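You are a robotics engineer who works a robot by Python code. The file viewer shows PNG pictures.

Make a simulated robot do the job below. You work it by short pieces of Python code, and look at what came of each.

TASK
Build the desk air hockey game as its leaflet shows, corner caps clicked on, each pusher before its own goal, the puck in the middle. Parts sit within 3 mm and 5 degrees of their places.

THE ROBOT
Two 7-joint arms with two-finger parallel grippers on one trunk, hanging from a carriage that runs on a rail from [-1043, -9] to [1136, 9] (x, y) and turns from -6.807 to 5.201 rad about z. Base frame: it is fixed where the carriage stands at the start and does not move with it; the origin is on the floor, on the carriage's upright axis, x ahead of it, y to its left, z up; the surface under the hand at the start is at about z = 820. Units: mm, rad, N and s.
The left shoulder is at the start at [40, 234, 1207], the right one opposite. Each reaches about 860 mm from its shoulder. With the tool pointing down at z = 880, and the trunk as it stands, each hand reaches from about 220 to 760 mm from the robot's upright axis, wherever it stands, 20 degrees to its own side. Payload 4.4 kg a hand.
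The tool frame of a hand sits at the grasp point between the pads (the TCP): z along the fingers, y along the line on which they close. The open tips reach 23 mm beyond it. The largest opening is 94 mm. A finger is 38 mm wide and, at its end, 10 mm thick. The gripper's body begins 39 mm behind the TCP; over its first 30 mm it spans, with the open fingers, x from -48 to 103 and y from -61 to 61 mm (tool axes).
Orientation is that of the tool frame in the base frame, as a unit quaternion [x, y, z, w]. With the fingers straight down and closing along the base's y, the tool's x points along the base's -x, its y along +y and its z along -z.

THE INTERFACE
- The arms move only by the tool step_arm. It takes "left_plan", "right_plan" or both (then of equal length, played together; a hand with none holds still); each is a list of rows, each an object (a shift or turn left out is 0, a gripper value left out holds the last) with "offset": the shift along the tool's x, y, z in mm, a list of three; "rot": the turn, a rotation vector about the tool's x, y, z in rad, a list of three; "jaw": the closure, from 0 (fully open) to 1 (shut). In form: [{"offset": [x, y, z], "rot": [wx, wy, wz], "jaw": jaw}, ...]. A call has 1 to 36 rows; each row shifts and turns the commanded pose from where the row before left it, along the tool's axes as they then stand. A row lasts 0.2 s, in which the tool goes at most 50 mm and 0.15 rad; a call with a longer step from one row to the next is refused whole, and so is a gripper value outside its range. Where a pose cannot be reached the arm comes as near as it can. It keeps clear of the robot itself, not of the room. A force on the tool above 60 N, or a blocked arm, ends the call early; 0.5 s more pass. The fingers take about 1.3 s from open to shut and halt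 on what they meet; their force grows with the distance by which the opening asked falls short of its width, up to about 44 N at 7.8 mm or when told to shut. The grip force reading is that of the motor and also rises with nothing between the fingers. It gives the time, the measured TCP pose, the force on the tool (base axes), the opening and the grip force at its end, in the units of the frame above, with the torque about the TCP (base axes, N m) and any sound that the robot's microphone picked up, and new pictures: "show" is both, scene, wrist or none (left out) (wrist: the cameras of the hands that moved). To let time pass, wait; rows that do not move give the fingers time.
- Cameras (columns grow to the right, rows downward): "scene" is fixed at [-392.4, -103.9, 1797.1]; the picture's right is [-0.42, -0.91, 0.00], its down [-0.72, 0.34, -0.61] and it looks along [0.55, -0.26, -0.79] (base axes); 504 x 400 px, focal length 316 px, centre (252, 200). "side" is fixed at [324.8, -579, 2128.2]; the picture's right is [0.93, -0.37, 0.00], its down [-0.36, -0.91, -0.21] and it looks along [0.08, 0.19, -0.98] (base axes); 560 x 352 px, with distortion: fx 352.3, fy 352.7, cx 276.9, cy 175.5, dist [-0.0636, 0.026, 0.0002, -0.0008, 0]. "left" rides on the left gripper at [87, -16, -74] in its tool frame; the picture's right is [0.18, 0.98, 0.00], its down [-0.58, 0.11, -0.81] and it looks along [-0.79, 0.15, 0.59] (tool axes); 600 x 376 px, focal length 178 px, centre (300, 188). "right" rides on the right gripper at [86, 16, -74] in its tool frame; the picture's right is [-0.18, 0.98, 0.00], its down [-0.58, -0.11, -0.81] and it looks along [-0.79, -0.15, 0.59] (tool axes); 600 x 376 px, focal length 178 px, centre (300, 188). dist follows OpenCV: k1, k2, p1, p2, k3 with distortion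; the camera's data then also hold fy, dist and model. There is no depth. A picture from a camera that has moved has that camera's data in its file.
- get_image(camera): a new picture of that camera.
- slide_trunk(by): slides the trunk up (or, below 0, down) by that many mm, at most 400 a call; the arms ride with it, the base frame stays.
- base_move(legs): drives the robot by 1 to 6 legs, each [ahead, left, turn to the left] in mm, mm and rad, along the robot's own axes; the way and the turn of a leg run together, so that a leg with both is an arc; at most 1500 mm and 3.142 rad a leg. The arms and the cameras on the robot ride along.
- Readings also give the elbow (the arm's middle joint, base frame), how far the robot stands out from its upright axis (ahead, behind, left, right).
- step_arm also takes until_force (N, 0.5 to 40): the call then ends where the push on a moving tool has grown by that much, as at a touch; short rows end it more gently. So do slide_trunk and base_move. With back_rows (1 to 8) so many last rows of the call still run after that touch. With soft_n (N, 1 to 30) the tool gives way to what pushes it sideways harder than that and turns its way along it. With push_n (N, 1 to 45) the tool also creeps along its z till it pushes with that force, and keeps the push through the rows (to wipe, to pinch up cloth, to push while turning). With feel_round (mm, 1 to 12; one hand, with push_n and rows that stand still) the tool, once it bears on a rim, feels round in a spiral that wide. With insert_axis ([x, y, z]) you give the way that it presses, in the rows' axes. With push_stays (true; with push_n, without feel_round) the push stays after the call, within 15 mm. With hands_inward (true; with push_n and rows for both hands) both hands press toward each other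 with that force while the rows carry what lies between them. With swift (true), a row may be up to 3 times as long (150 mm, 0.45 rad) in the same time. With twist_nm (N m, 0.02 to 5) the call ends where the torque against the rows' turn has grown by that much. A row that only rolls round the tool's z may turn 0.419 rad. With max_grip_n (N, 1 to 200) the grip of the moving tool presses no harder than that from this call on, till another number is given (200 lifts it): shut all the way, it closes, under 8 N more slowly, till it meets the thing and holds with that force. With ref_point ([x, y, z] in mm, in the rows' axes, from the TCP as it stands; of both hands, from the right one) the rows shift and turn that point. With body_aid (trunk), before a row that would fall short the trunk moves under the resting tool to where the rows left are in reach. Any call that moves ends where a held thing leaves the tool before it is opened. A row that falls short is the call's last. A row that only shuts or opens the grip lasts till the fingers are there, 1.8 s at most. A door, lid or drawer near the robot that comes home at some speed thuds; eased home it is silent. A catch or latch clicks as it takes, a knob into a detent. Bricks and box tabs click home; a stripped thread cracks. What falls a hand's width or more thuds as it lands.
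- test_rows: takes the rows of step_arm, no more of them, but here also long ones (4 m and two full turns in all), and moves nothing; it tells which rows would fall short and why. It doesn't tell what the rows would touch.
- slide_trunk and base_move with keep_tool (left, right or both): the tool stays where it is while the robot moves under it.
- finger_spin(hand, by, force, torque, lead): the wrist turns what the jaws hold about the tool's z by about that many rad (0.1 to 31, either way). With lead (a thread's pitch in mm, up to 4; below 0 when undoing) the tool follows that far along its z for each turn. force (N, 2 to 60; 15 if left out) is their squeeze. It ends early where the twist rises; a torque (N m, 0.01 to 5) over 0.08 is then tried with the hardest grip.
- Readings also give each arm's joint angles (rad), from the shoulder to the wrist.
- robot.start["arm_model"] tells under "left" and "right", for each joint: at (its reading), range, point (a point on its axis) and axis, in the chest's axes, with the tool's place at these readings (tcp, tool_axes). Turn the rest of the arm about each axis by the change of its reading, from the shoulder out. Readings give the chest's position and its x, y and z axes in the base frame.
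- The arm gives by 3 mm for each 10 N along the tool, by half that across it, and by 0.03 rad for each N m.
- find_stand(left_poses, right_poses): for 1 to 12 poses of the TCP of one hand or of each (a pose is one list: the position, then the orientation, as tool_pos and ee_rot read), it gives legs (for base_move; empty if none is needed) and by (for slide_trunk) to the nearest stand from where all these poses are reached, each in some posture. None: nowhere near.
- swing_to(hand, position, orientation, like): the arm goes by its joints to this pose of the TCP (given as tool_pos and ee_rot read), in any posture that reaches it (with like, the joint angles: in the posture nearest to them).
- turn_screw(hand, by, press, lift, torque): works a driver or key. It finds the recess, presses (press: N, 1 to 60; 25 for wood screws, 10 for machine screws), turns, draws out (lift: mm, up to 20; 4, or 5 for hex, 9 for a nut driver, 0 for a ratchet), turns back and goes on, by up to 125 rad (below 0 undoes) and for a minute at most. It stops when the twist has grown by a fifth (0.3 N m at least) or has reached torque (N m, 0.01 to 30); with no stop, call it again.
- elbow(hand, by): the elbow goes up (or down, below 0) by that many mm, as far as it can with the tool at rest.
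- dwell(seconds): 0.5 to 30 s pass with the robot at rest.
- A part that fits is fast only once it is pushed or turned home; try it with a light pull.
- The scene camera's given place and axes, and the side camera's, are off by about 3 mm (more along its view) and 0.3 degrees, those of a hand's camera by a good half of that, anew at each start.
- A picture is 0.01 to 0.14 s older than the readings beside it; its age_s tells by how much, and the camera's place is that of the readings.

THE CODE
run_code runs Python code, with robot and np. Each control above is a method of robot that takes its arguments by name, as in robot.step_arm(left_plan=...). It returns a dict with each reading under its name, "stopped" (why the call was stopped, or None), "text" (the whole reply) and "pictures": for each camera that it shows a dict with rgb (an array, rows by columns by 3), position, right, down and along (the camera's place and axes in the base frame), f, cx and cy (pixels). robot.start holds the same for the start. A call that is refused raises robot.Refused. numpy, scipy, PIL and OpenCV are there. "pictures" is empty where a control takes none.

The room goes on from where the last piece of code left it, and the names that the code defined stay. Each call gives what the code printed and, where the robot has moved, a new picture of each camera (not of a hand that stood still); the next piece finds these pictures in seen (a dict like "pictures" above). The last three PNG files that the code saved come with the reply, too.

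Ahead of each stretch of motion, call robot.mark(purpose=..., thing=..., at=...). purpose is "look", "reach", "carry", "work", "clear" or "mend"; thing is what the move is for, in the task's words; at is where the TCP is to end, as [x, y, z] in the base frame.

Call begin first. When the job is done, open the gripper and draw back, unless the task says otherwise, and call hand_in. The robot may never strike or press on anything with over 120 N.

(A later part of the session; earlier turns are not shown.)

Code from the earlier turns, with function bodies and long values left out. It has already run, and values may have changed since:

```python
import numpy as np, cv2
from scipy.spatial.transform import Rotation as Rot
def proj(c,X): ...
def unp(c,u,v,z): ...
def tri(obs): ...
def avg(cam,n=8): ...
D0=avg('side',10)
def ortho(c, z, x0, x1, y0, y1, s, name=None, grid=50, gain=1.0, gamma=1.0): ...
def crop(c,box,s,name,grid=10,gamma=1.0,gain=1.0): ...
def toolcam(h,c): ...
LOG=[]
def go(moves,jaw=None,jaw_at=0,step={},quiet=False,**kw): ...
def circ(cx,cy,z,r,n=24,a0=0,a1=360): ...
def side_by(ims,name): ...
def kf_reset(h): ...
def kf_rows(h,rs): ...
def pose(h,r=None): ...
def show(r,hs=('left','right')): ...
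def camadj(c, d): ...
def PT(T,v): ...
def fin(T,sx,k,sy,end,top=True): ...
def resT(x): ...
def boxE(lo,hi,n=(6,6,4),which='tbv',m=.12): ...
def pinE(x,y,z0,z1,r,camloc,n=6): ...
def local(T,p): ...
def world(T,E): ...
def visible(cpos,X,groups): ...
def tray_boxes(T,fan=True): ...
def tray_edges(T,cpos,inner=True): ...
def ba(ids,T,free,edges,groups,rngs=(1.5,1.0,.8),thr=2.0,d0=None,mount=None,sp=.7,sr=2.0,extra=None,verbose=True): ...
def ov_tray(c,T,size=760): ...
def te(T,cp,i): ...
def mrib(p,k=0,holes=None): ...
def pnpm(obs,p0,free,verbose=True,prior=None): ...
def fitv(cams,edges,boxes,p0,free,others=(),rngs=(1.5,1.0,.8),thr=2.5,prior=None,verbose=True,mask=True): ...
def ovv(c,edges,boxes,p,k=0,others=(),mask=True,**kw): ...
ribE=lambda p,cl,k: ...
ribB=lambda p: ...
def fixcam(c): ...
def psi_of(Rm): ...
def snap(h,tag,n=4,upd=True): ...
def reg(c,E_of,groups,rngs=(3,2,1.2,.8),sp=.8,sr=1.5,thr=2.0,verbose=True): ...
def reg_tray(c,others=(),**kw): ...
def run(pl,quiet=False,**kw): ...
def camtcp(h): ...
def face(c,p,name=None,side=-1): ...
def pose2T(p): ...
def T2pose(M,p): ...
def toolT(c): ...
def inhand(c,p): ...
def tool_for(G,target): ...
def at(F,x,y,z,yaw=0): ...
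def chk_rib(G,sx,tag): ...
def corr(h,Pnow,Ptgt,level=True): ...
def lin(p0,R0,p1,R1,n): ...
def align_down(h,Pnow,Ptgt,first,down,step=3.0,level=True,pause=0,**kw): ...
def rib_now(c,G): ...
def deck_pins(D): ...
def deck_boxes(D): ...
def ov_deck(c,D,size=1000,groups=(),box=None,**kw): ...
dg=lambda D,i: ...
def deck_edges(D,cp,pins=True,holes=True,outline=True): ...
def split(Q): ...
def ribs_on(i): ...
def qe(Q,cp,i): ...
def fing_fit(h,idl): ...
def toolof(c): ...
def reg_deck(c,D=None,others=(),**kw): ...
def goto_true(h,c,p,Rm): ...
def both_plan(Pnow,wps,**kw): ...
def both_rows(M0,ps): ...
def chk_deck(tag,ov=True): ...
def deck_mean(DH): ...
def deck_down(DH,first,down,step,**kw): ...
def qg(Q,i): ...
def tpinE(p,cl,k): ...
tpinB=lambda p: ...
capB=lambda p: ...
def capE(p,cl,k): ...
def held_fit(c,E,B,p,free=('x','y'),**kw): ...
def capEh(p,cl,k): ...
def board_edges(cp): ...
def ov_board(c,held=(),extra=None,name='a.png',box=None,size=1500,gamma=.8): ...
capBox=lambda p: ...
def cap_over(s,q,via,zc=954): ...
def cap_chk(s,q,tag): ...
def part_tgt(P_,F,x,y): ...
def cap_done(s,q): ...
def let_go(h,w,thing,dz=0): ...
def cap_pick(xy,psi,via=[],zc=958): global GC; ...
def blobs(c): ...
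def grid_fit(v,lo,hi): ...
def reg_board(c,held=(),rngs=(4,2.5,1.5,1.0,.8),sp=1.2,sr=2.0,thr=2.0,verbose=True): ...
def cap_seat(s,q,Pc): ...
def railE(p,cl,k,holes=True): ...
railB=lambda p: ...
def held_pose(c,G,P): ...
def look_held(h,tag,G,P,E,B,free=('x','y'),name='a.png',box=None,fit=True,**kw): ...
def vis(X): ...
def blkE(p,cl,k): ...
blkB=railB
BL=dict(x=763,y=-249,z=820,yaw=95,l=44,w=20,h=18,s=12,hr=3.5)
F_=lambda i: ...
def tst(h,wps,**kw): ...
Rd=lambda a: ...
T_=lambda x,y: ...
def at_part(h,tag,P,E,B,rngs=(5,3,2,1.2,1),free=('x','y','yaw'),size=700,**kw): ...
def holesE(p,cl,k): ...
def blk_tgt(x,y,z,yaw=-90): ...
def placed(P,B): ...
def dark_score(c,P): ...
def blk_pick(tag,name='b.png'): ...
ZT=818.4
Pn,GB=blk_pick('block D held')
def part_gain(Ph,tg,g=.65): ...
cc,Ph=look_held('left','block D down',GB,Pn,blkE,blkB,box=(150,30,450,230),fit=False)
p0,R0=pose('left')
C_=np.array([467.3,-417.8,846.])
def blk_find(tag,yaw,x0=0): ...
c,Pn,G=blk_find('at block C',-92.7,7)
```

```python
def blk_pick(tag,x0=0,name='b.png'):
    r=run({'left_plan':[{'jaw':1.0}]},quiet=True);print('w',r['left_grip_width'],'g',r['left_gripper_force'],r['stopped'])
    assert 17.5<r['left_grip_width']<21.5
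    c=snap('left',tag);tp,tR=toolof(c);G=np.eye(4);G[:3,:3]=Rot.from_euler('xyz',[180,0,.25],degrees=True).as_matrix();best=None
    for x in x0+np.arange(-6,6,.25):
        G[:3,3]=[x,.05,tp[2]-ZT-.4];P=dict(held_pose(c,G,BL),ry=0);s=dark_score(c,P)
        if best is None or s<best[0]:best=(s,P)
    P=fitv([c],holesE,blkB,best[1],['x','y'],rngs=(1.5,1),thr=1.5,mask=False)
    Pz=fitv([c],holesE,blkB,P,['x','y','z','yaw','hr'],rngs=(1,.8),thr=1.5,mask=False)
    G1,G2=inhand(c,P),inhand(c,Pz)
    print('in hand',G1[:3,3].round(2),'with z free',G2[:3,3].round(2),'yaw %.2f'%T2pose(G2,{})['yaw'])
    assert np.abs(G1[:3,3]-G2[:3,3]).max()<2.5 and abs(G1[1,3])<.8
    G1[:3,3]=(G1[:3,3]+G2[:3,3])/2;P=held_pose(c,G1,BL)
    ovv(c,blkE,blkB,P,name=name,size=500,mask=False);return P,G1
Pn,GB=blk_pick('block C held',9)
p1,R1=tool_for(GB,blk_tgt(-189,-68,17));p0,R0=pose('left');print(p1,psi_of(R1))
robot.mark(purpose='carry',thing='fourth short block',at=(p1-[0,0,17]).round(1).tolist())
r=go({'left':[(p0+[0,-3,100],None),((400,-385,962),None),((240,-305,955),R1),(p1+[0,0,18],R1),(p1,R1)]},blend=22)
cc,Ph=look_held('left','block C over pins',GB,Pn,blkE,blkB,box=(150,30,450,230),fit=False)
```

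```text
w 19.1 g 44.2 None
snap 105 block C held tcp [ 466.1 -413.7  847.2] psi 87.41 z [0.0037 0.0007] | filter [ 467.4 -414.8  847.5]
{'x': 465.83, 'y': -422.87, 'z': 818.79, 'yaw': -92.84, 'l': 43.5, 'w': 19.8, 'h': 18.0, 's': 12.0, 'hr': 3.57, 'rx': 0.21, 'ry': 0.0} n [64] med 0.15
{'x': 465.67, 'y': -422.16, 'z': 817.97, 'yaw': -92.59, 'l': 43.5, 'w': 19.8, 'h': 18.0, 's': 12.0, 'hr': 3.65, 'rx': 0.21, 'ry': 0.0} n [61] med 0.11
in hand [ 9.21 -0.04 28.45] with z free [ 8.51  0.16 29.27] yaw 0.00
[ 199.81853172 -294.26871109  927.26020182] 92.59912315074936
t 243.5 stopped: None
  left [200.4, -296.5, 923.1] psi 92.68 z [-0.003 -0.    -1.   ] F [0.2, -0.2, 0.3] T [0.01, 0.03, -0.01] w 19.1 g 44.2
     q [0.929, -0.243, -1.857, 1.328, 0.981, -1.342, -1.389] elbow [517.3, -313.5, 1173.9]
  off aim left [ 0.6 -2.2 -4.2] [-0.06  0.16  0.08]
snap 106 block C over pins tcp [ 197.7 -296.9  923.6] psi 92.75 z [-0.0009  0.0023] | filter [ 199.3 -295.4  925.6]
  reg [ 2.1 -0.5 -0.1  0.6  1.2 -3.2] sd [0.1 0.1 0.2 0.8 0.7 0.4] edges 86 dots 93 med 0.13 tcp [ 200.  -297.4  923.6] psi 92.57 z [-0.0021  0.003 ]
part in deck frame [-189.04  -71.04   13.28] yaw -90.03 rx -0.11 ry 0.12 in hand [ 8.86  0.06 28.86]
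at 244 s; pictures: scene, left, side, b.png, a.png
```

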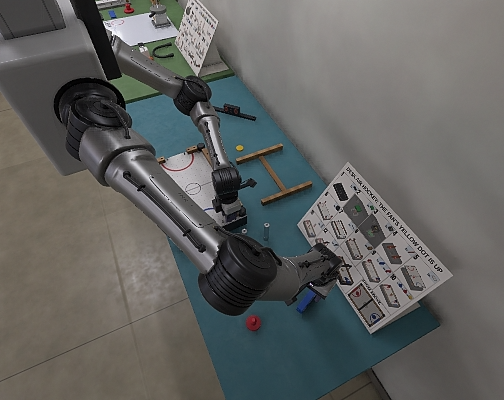

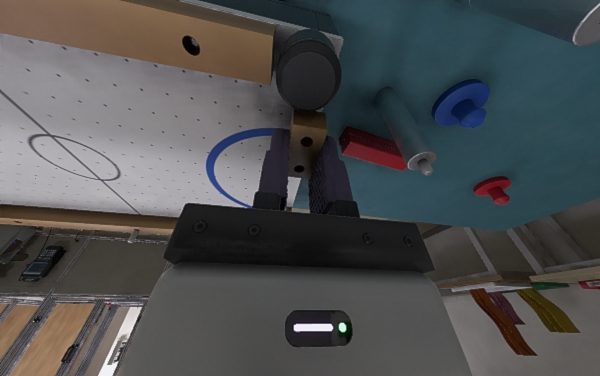

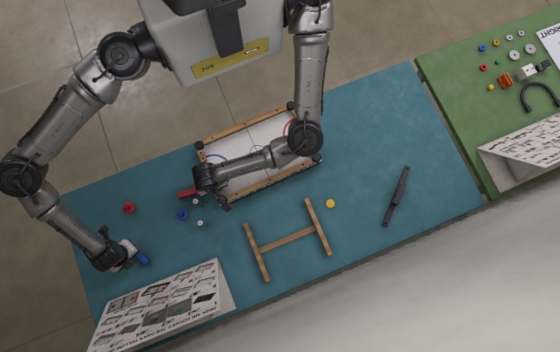

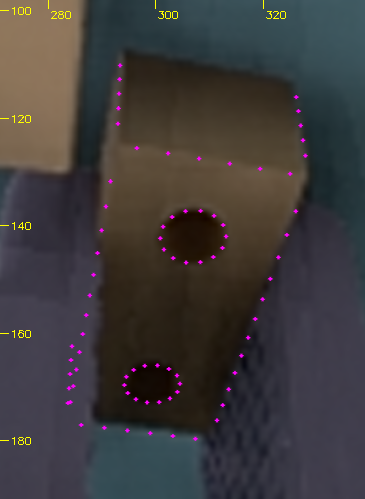

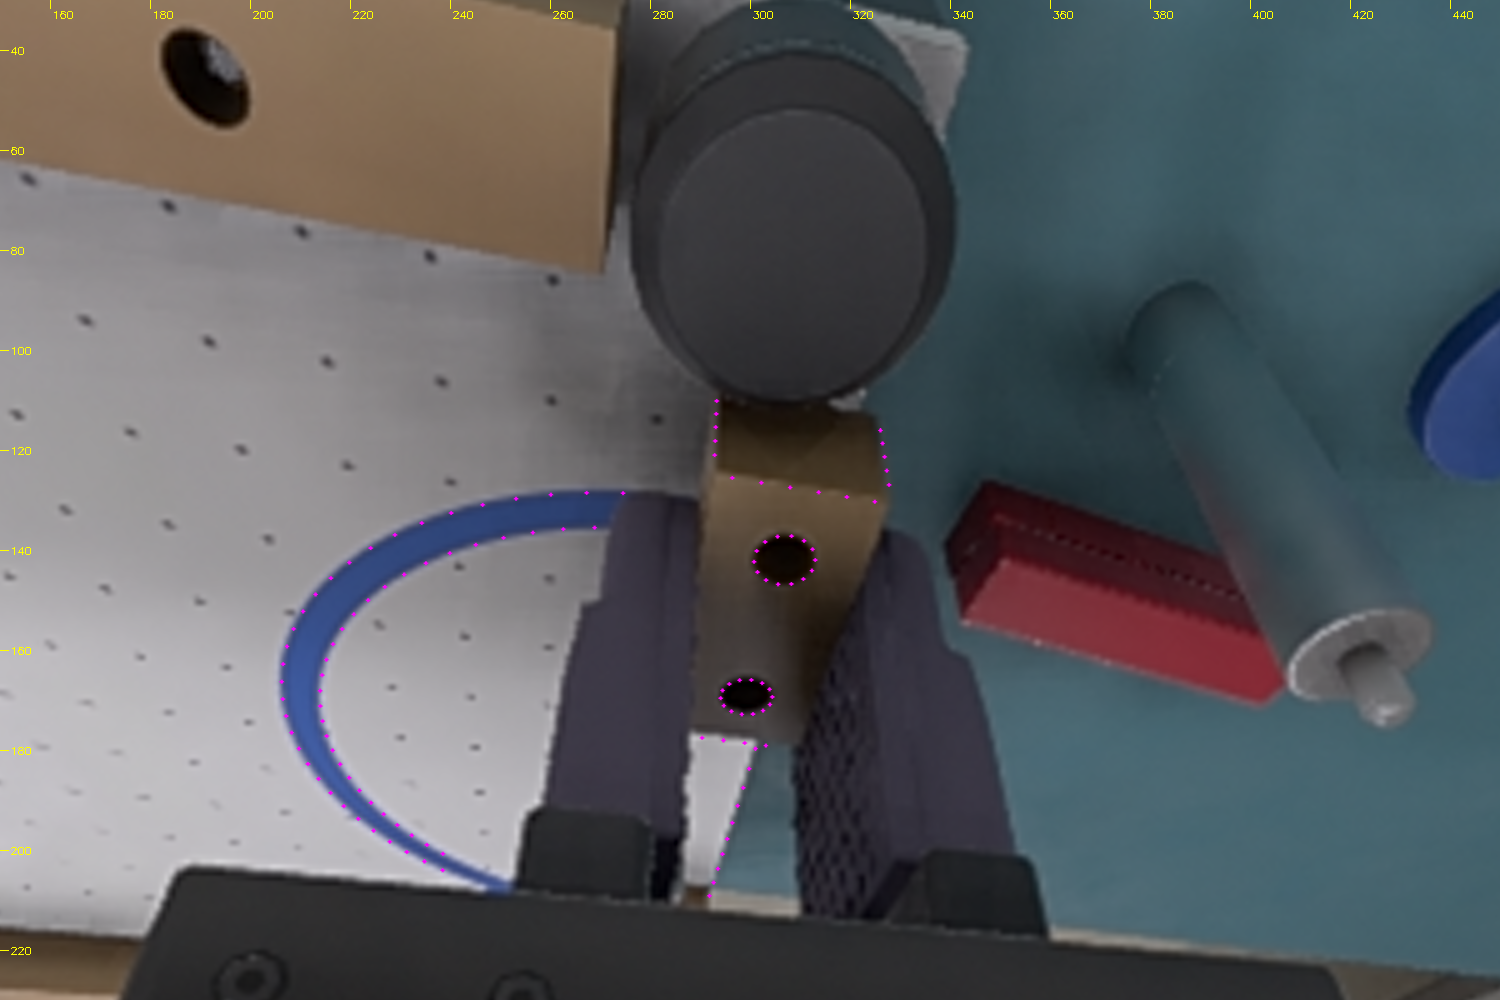

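```python
r=align_down('left',Ph,part_gain(Ph,blk_tgt(-189,-68,0),.75),0.5,17,step=3.5,level=False,until_force=3.5)
cc,Ph=look_held('left','block C down',GB,Pn,blkE,blkB,box=(150,30,450,230),fit=False)
```

```text
shift [-0.06  2.28 -0.5 ] turn [ 0.  0. -0.]
t 245.5 stopped: stopped in row 6 (left hand): the force on the tool changed by as much as was asked; the commanded pose now lies on the row's line, as far along as the tool got
  left [200.0, -293.8, 910.5] psi 92.68 z [-0.003 -0.    -1.   ] F [-0.3, -0.7, 0.9] T [-0.04, -0.03, 0.02] w 19.1 g 44.0
     q [0.908, -0.246, -1.871, 1.302, 0.967, -1.321, -1.395] elbow [510.0, -308.4, 1170.3]
snap 107 block C down tcp [ 199.1 -295.7  910.8] psi 92.66 z [-0.0012  0.0027] | filter [ 199.4 -295.   910.7]
  reg [ 0.9  1.2  0.1  0.   1.1 -1.1] sd [0.1 0.1 0.1 0.9 0.8 0.4] edges 77 dots 80 med 0.12 tcp [ 200.  -294.4  910.9] psi 92.60 z [-0.0023  0.0028]
part in deck frame [-188.88  -68.13    0.61] yaw -90.00 rx -0.12 ry 0.11 in hand [ 8.86  0.06 28.86]
at 245 s; pictures: scene, left, side, a.png
```

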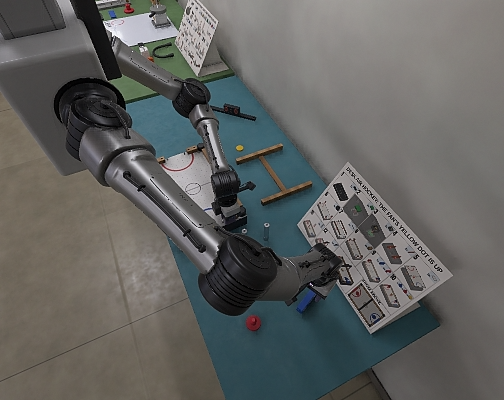

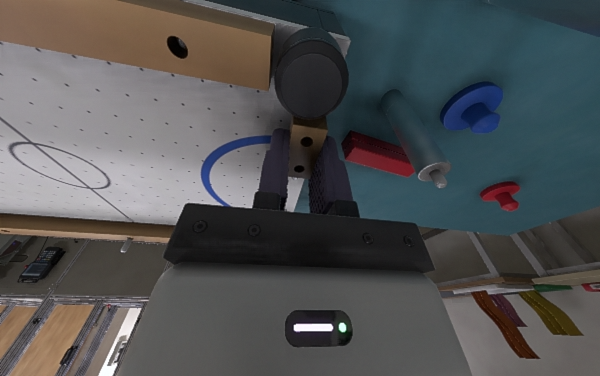

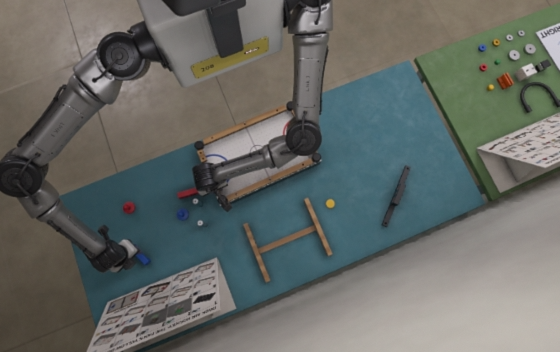

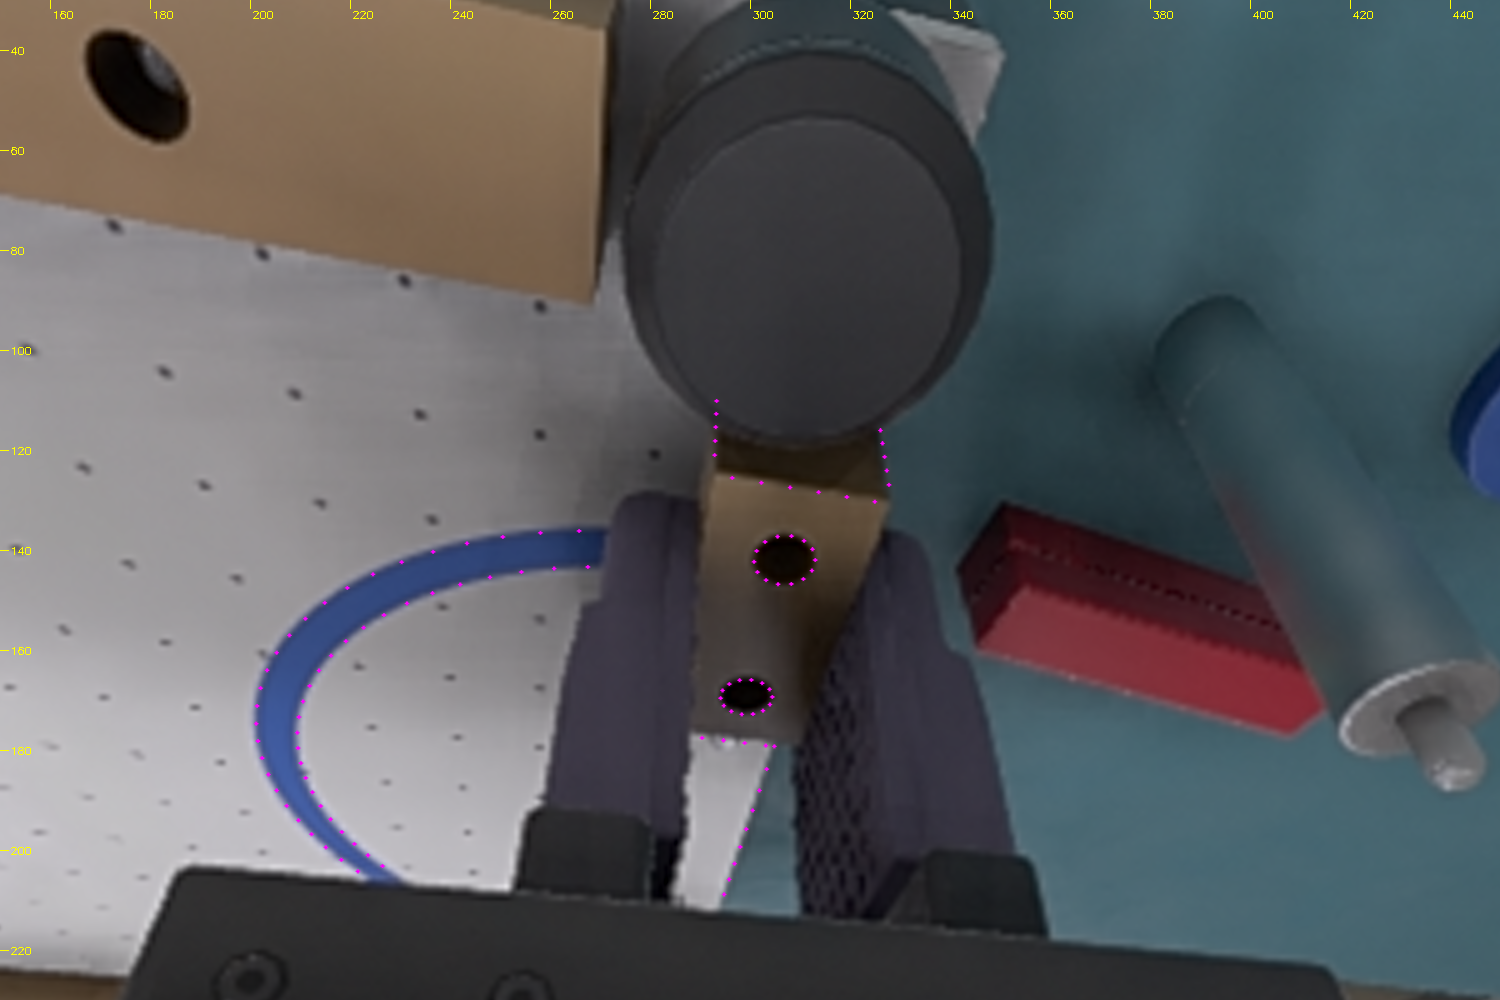

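```python
placed(blk_tgt(-189,-68,0),blkB);c107=cc
c=LOG[107];tc=toolcam('left',F_(107))
crop(c,(130,170,480,376),4,'a.png',gamma=.7)
for uv in[(184,203.5),(419,222.5),(163,259),(436,270)]:
    print(uv,[unp(tc,*uv,z).round(1) for z in(-39,-55,-60)])
for X in [(97,-263,843),(121,-318,909),(112,-395,909),(43,-325,840),(-134,-229,840),(-148,-412,843)]:
    print(X,sorted(vis(X),key=lambda a:a[2])[:14])
cd=avg('side',8)
ortho(D0,845,-200,220,-460,-180,3,'b.png')
```

```text
(184, 203.5) [array([ 21.9, -48.6, -39. ]), array([ 51.4, -33.7, -55. ]), array([ 60.7, -29.1, -60. ])]
(419, 222.5) [array([ 23.6,  50.4, -39. ]), array([ 52.4,  20. , -55. ]), array([ 61.4,  10.5, -60. ])]
(163, 259) [array([-64.6, -89.5, -39. ]), array([  4.5, -56. , -55. ]), array([ 26.1, -45.5, -60. ])]
(436, 270) [array([-59.8, 134.9, -39. ]), array([  7.1,  65.9, -55. ]), array([ 28. ,  44.3, -60. ])]
(97, -263, 843) [(59, 'r', 184), (60, 'r', 184), (61, 'r', 184), (102, 'l', 189), (5, 'r', 217), (107, 'l', 220), (106, 'l', 228), (34, 'l', 230), (33, 'l', 244), (32, 'l', 256), (76, 'r', 316), (75, 'r', 320), (12, 'r', 344), (19, 'r', 344)]
(121, -318, 909) [(51, 'r', 118), (49, 'r', 124), (59, 'r', 135), (60, 'r', 135), (61, 'r', 135), (58, 'r', 136), (107, 'l', 138), (47, 'r', 139), (53, 'r', 144), (106, 'l', 145), (57, 'r', 147), (34, 'l', 228), (33, 'l', 233), (32, 'l', 240)]
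(112, -395, 909) [(54, 'r', 106), (57, 'r', 197), (34, 'l', 295), (33, 'l', 299), (80, 'r', 302), (32, 'l', 304), (19, 'r', 386), (20, 'r', 386), (17, 'r', 387), (12, 'r', 388), (9, 'r', 389), (10, 'r', 389), (11, 'r', 389), (13, 'r', 389)]
(43, -325, 840) [(107, 'l', 234), (59, 'r', 235), (60, 'r', 235), (61, 'r', 235), (58, 'r', 236), (106, 'l', 241), (57, 'r', 248), (80, 'r', 264), (5, 'r', 278), (33, 'l', 316), (32, 'l', 325), (76, 'r', 331), (75, 'r', 335), (12, 'r', 417)]
(-134, -229, 840) [(71, 'r', 138), (70, 'r', 153), (75, 'r', 207), (6, 'r', 298), (7, 'r', 298), (5, 'r', 332), (107, 'l', 410), (106, 'l', 414), (79, 'r', 417), (78, 'r', 419), (77, 'r', 425), (4, 'r', 443)]
(-148, -412, 843) [(63, 'r', 126), (62, 'r', 145), (80, 'r', 180), (59, 'r', 421), (60, 'r', 421), (61, 'r', 421), (58, 'r', 422), (57, 'r', 429), (4, 'r', 498), (3, 'r', 539), (19, 'r', 620), (20, 'r', 620), (12, 'r', 621), (9, 'r', 622)]
at 245 s; pictures: a.png, b.png
```

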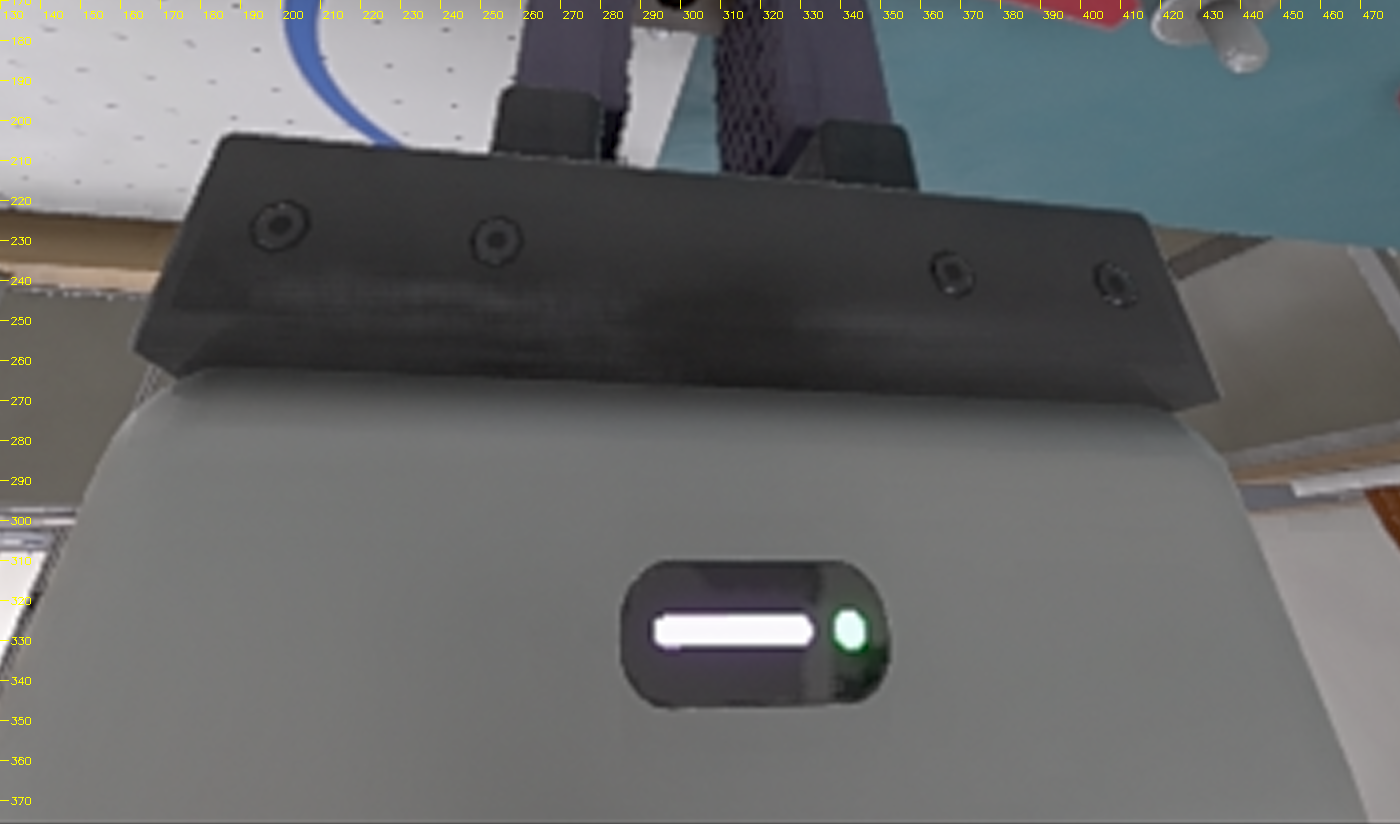

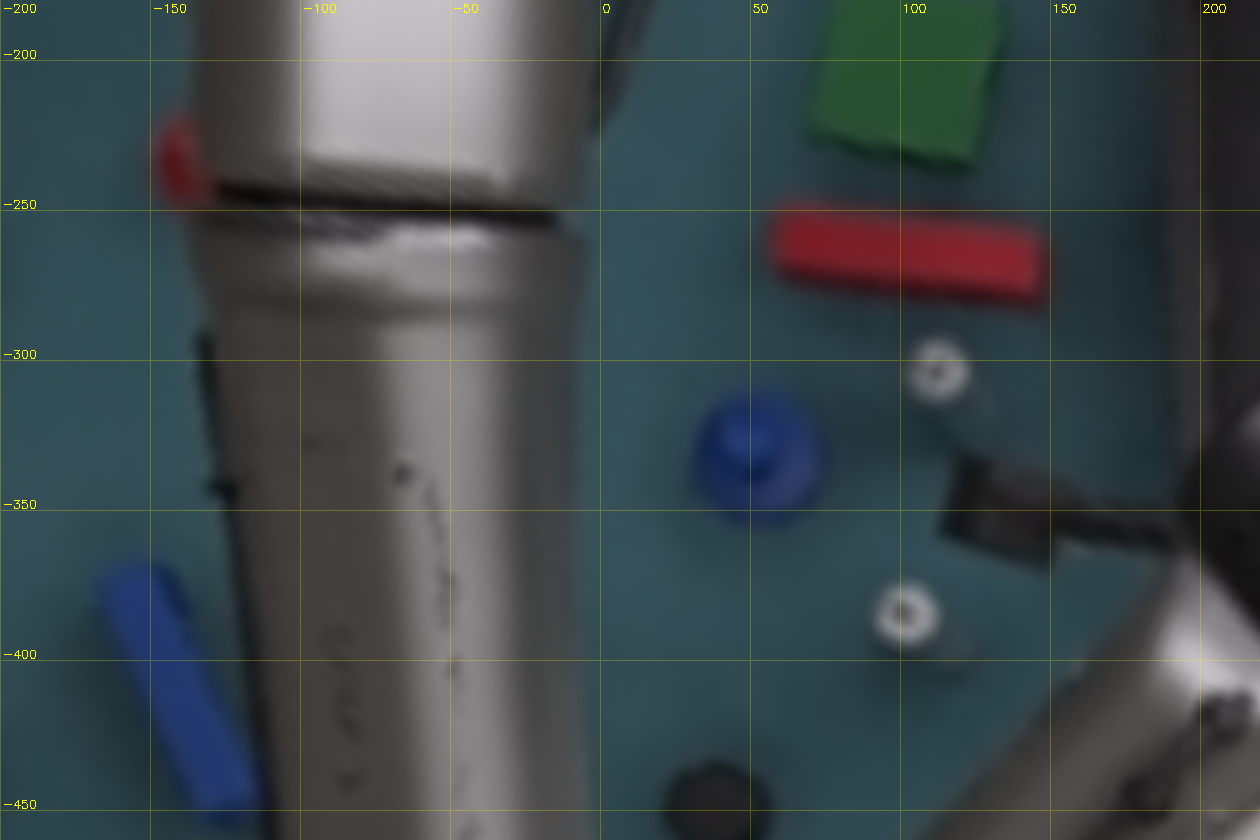

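```python
def zoom(i,X,R=60,size=560,gamma=.65,gain=1.2):
    c=F_(i) if isinstance(i,int) else i;X=np.array(X,float);uv=proj(c,X);d=np.linalg.norm(X-c['position']);z=(X-c['position'])@c['along'];r=R*c['f']/z
    return crop(c,(uv[0]-r,uv[1]-r,uv[0]+r,uv[1]+r),size/(2*r),None,gamma=gamma,gain=gain)
side_by([zoom(i,(-148,-412,835)) for i in(63,62,80)],'a.png')
side_by([zoom(i,(97,-263,835)) for i in(59,102,5)],'b.png')
side_by([zoom(i,(97,-263,835)) for i in(34,107,76)],'c.png')
```

```text
at 245 s; pictures: a.png, b.png, c.png
```

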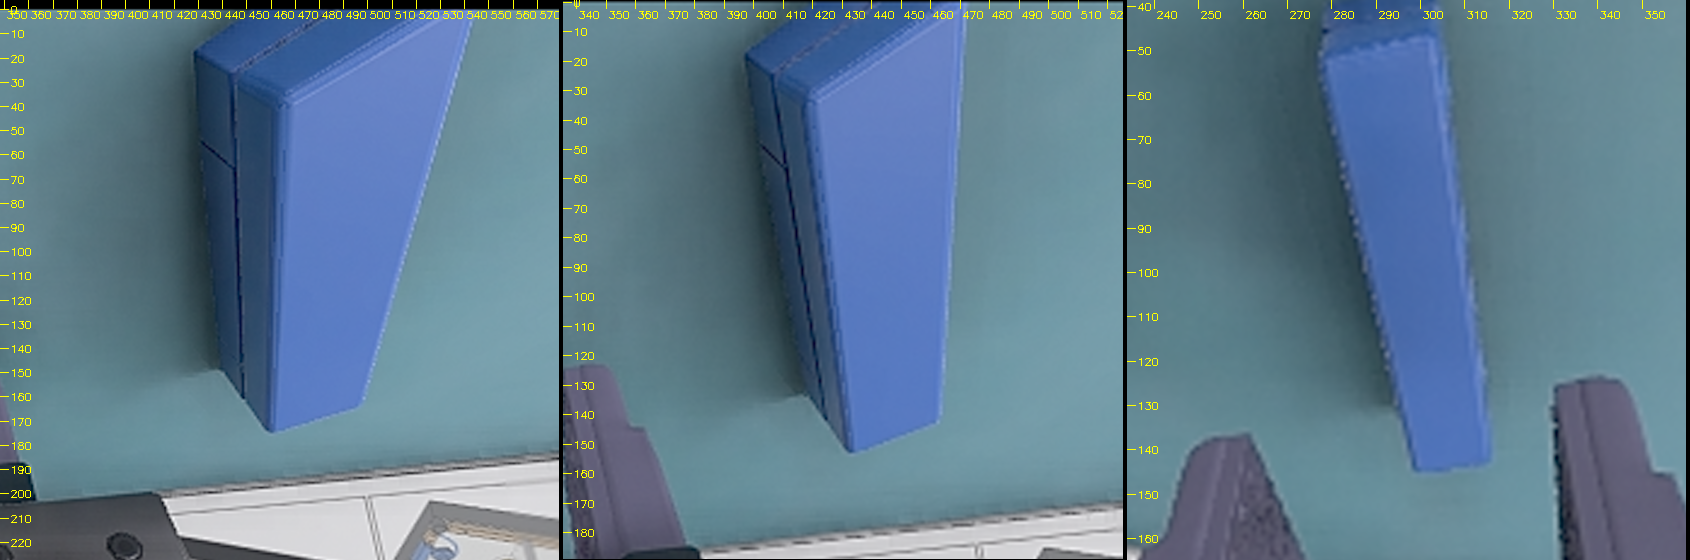

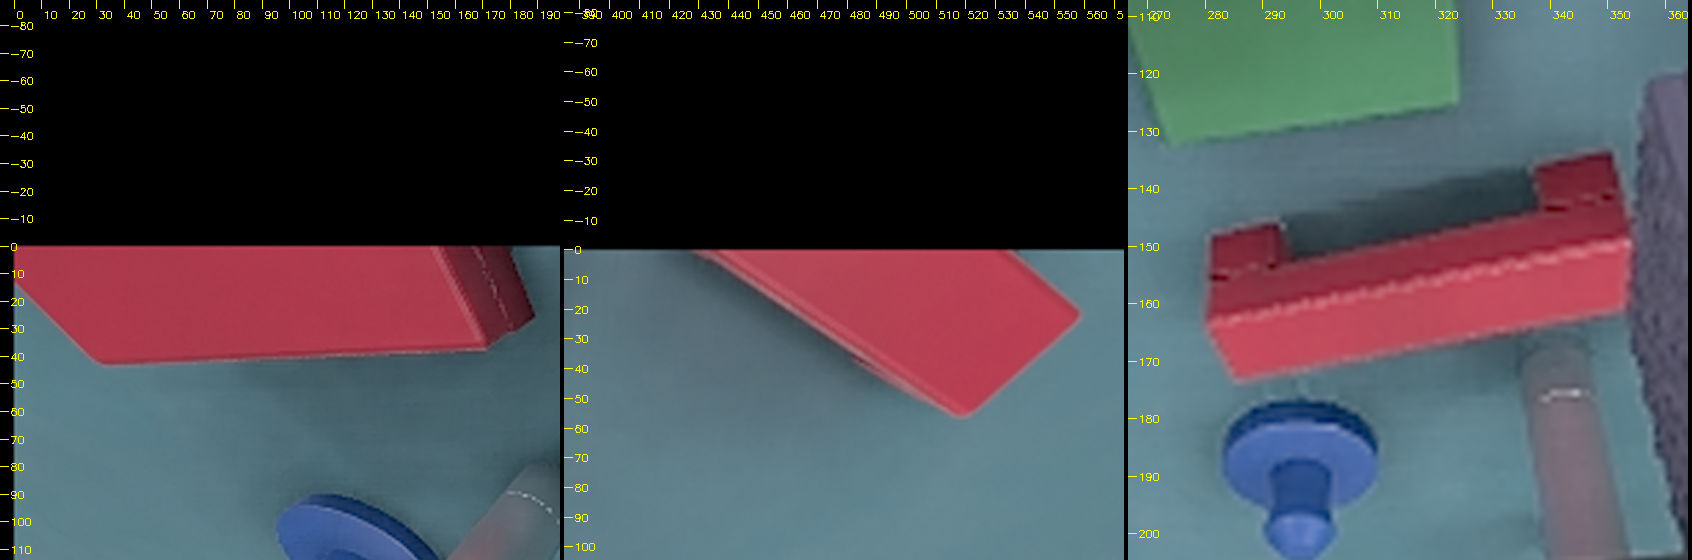

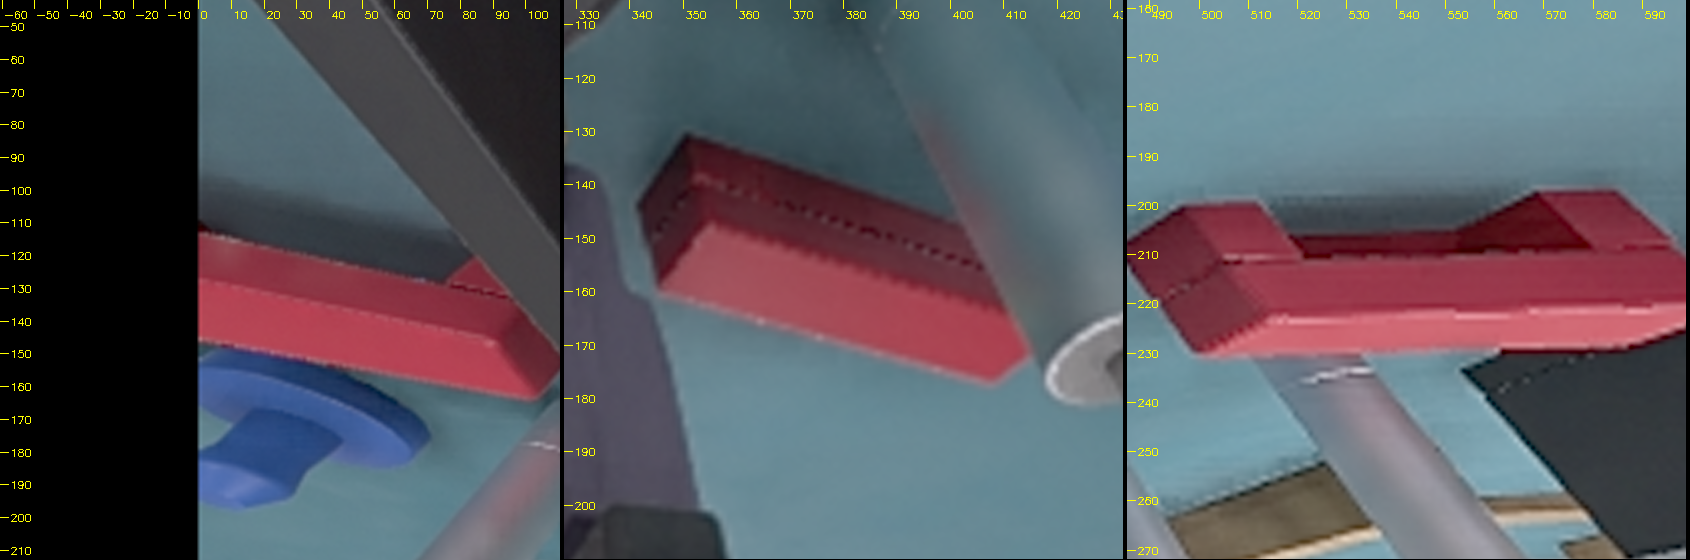

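```python
def goalE(p,cl,k):
    l,w,h=p['l']/2,p['w']/2,p['h'];return boxE([-l,-w,0],[l,w,h],(24,6,6),'tv',.1)
goalB=railB
for i in(63,62,80,5,76,107,34,57,4):print(i,F_(i)['position'].round(0))
X,res=tri([(F_(62),418,34),(F_(80),279,52)]);print(X,res)
X,res=tri([(F_(62),430,152),(F_(80),298.5,145)]);print(X,res)
X,res=tri([(F_(62),460,141),(F_(80),316,143)]);print(X,res)
side_by([zoom(i,(-148,-412,835),70) for i in(59,57,4)],'a.png')
side_by([ortho(F_(i),846,-200,-100,-470,-350,4.5,grid=20) for i in(62,63,80)],'b.png')
side_by([ortho(F_(i),846,40,160,-310,-220,3.8,grid=20) for i in(5,107,102,76)],'c.png')
```

```text
63 [-222. -346.  921.]
62 [-219. -343.  949.]
80 [-168. -326. 1001.]
5 [ 135. -114.  997.]
76 [-125.  -52.  922.]
107 [ 220. -382.  983.]
34 [ 267. -146.  945.]
57 [ 221. -257.  999.]
4 [  10. -182. 1256.]
[-170.49299897 -375.06249552  844.63973943] [array([ 0.29, -1.77]), array([-0.15,  1.02])]
[-135.52686377 -455.59097248  843.47575344] [array([-0.  ,  0.05]), array([ 0.01, -0.03])]
[-116.96825835 -448.87718135  842.42478259] [array([ 0.04, -0.02]), array([-0.02,  0.02])]
at 245 s; pictures: a.png, b.png, c.png
```

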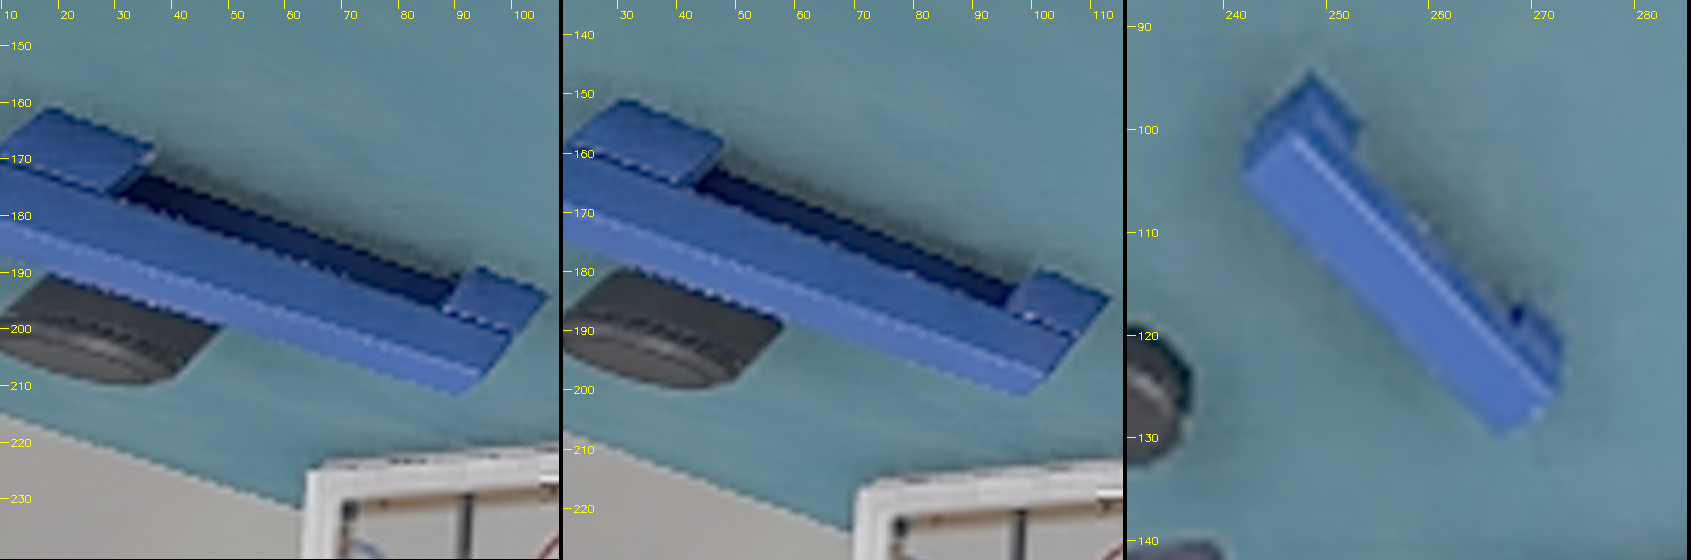

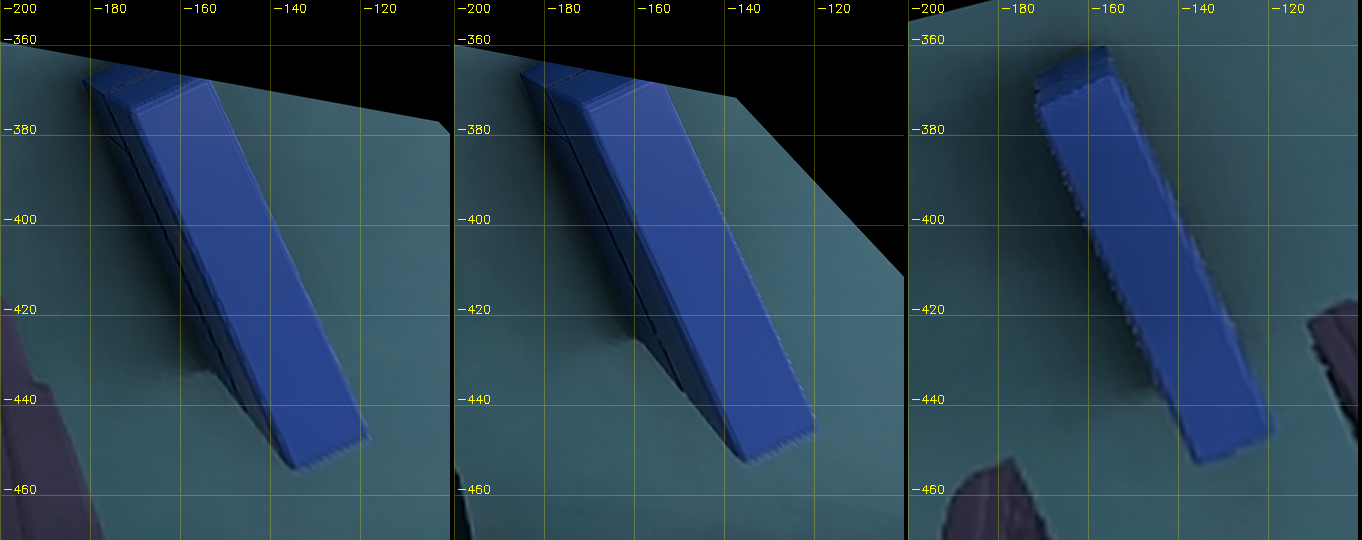

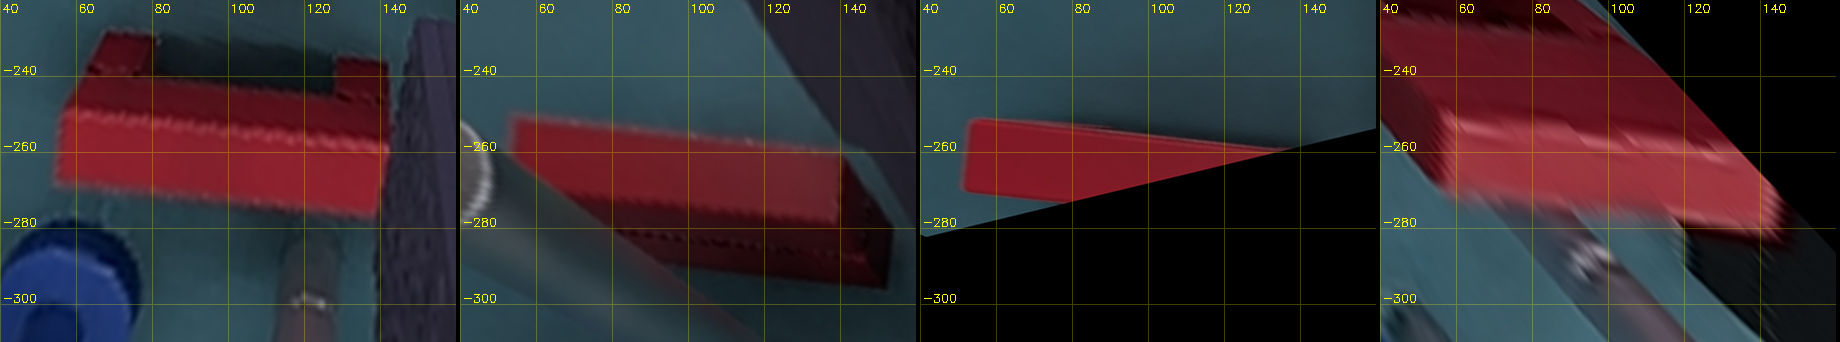

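```python
GO=dict(x=-144.5,y=-411.5,z=ZT,yaw=-65.7,l=88,w=20,h=25)
GBl=fitv([F_(62),F_(63),F_(80)],goalE,goalB,GO,['x','y','yaw','l','w','h'],rngs=(3,2,1.5,1))
GRd=fitv([F_(5),F_(102),F_(59),F_(107)],goalE,goalB,dict(GBl,x=97,y=-264.5,yaw=-6),['x','y','yaw'],rngs=(3,2,1.5,1))
side_by([ovv(F_(62),goalE,goalB,GBl,size=600),ovv(F_(80),goalE,goalB,GBl,size=600),ovv(F_(5),goalE,goalB,GRd,size=600)],'a.png')
side_by([zoom(i,(121,-318,875),60) for i in(107,59,57)],'b.png')
side_by([zoom(i,(112,-395,875),60) for i in(54,57,34)],'c.png')
```

```text
{'x': -143.86, 'y': -411.06, 'z': 818.4, 'yaw': -65.47, 'l': 89.53, 'w': 19.42, 'h': 26.61} n [70, 70, 74] med 0.25
{'x': 95.54, 'y': -263.82, 'z': 818.4, 'yaw': -6.5, 'l': 89.53, 'w': 19.42, 'h': 26.61} n [50, 14, 34, 65] med 0.32
at 245 s; pictures: a.png, b.png, c.png
```

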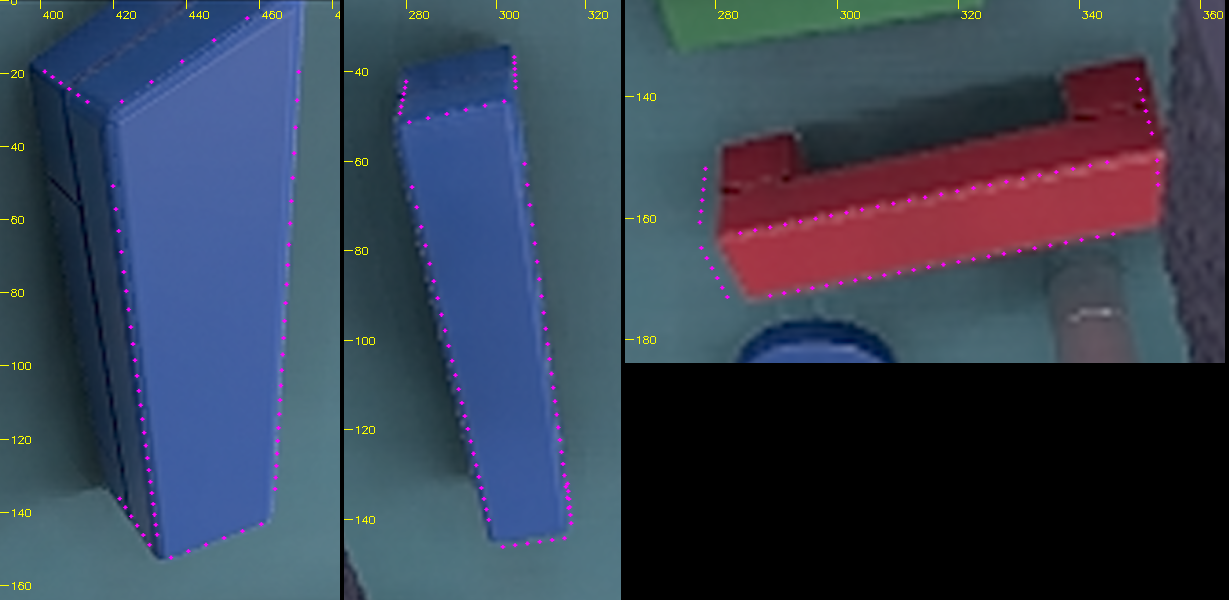

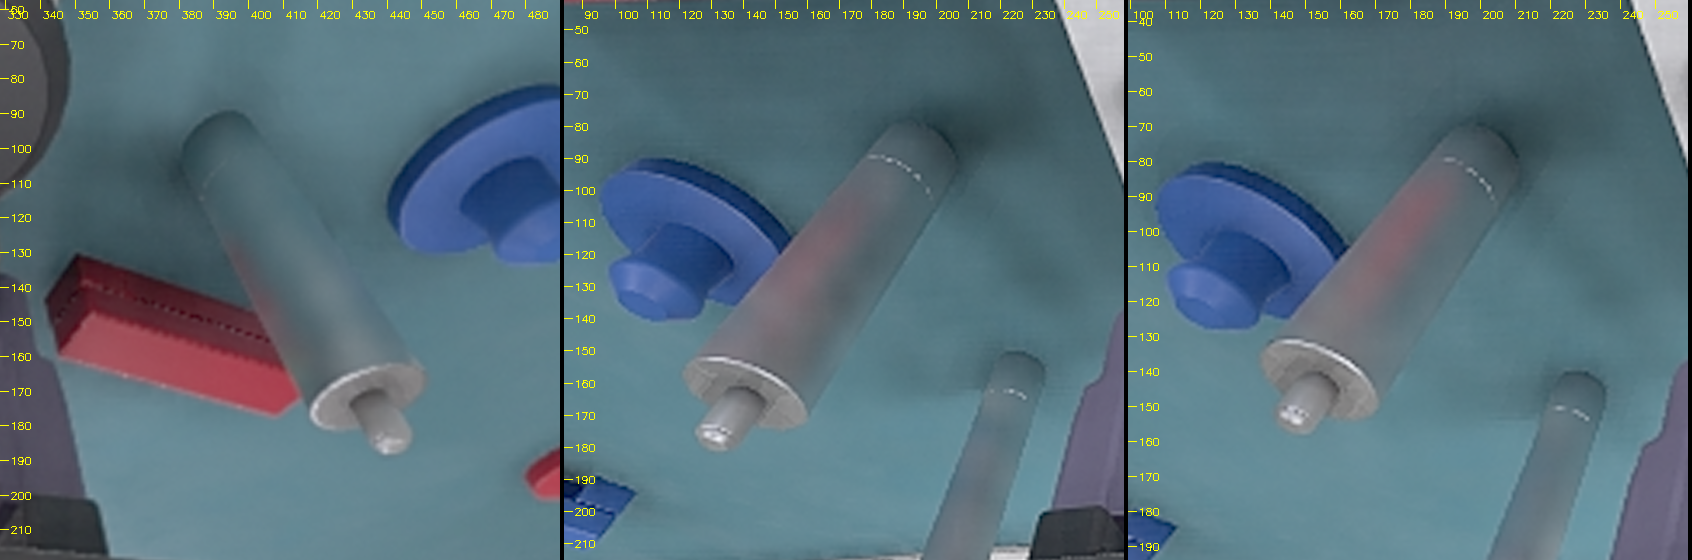

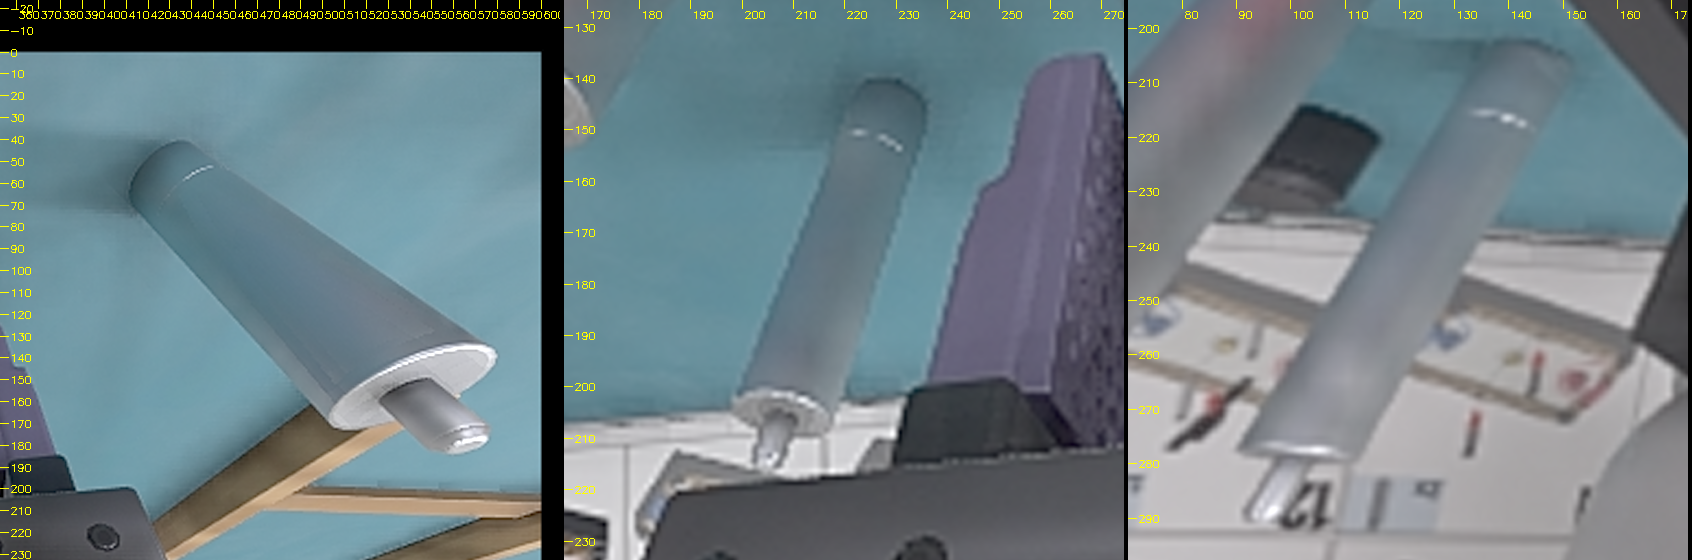

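```python
def cylE(r,z0,z1,cl,n=24,top=True,bot=False,side=10):
    E=[pinE(0,0,z0,z1,r,cl,side)] if side else []
    a=np.degrees(np.arctan2(cl[1],cl[0]))
    if top:E.append(circ(0,0,z1,r,n,a,a+360))
    if bot:E.append(circ(0,0,z0,r,n//2,a-70,a+80))
    return np.vstack(E)
def postE(p,cl,k): return np.vstack([cylE(p['r'],0,p['h'],cl,24,True,True,14),cylE(2.95,p['h']+1,p['h']+p['ph']-1,cl,top=False,side=5)])
def postB(p): return [([-p['r']*.68]*2+[0],[p['r']*.68]*2+[p['h']]),([-2.6,-2.6,0],[2.6,2.6,p['h']+p['ph']])]
R_=lambda i:reg_board(F_(i),verbose=False)
X,res=tri([(c107,432.5,172),(F_(59),139,164),(F_(57),154.5,142.5)]);print(X,res)
X2,res=tri([(F_(54),542,153),(F_(57),208,205)]);print(X2,res)
PO=dict(x=X[0],y=X[1],z=ZT,yaw=0,r=8,h=X[2]-ZT,ph=10)
PO1=fitv([c107,F_(59),F_(57)],postE,postB,PO,['x','y','r','h'],rngs=(3,2,1.5,1),thr=1.5)
PO2=fitv([F_(54),F_(57)],postE,postB,dict(PO1,x=X2[0],y=X2[1]),['x','y'],rngs=(3,2,1.5,1),thr=1.5)
side_by([ovv(c107,postE,postB,PO1,size=600),ovv(F_(59),postE,postB,PO1,size=600),ovv(F_(54),postE,postB,PO2,size=600)],'a.png')
print(local(GRd,[PO1['x'],PO1['y'],PO1['z']+PO1['h']]))
```

```text
[ 118.83589066 -316.99264334  909.03577632] [array([0.66, 0.74]), array([ 2.05, -1.16]), array([-0.9 ,  0.45])]
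[ 110.57306233 -393.08407539  909.46081986] [array([-0.03, -1.35]), array([0.1 , 0.46])]
{'x': 118.65, 'y': -317.59, 'z': 818.4, 'yaw': 0.0, 'r': 8.98, 'h': 90.5, 'ph': 10.0} n [63, 65, 66] med 0.25
{'x': 109.7, 'y': -394.24, 'z': 818.4, 'yaw': 0.0, 'r': 8.98, 'h': 90.5, 'ph': 10.0} n [55, 61] med 0.15
[ 29.04895265 -50.80670292  90.50090623]
at 245 s; pictures: a.png
```

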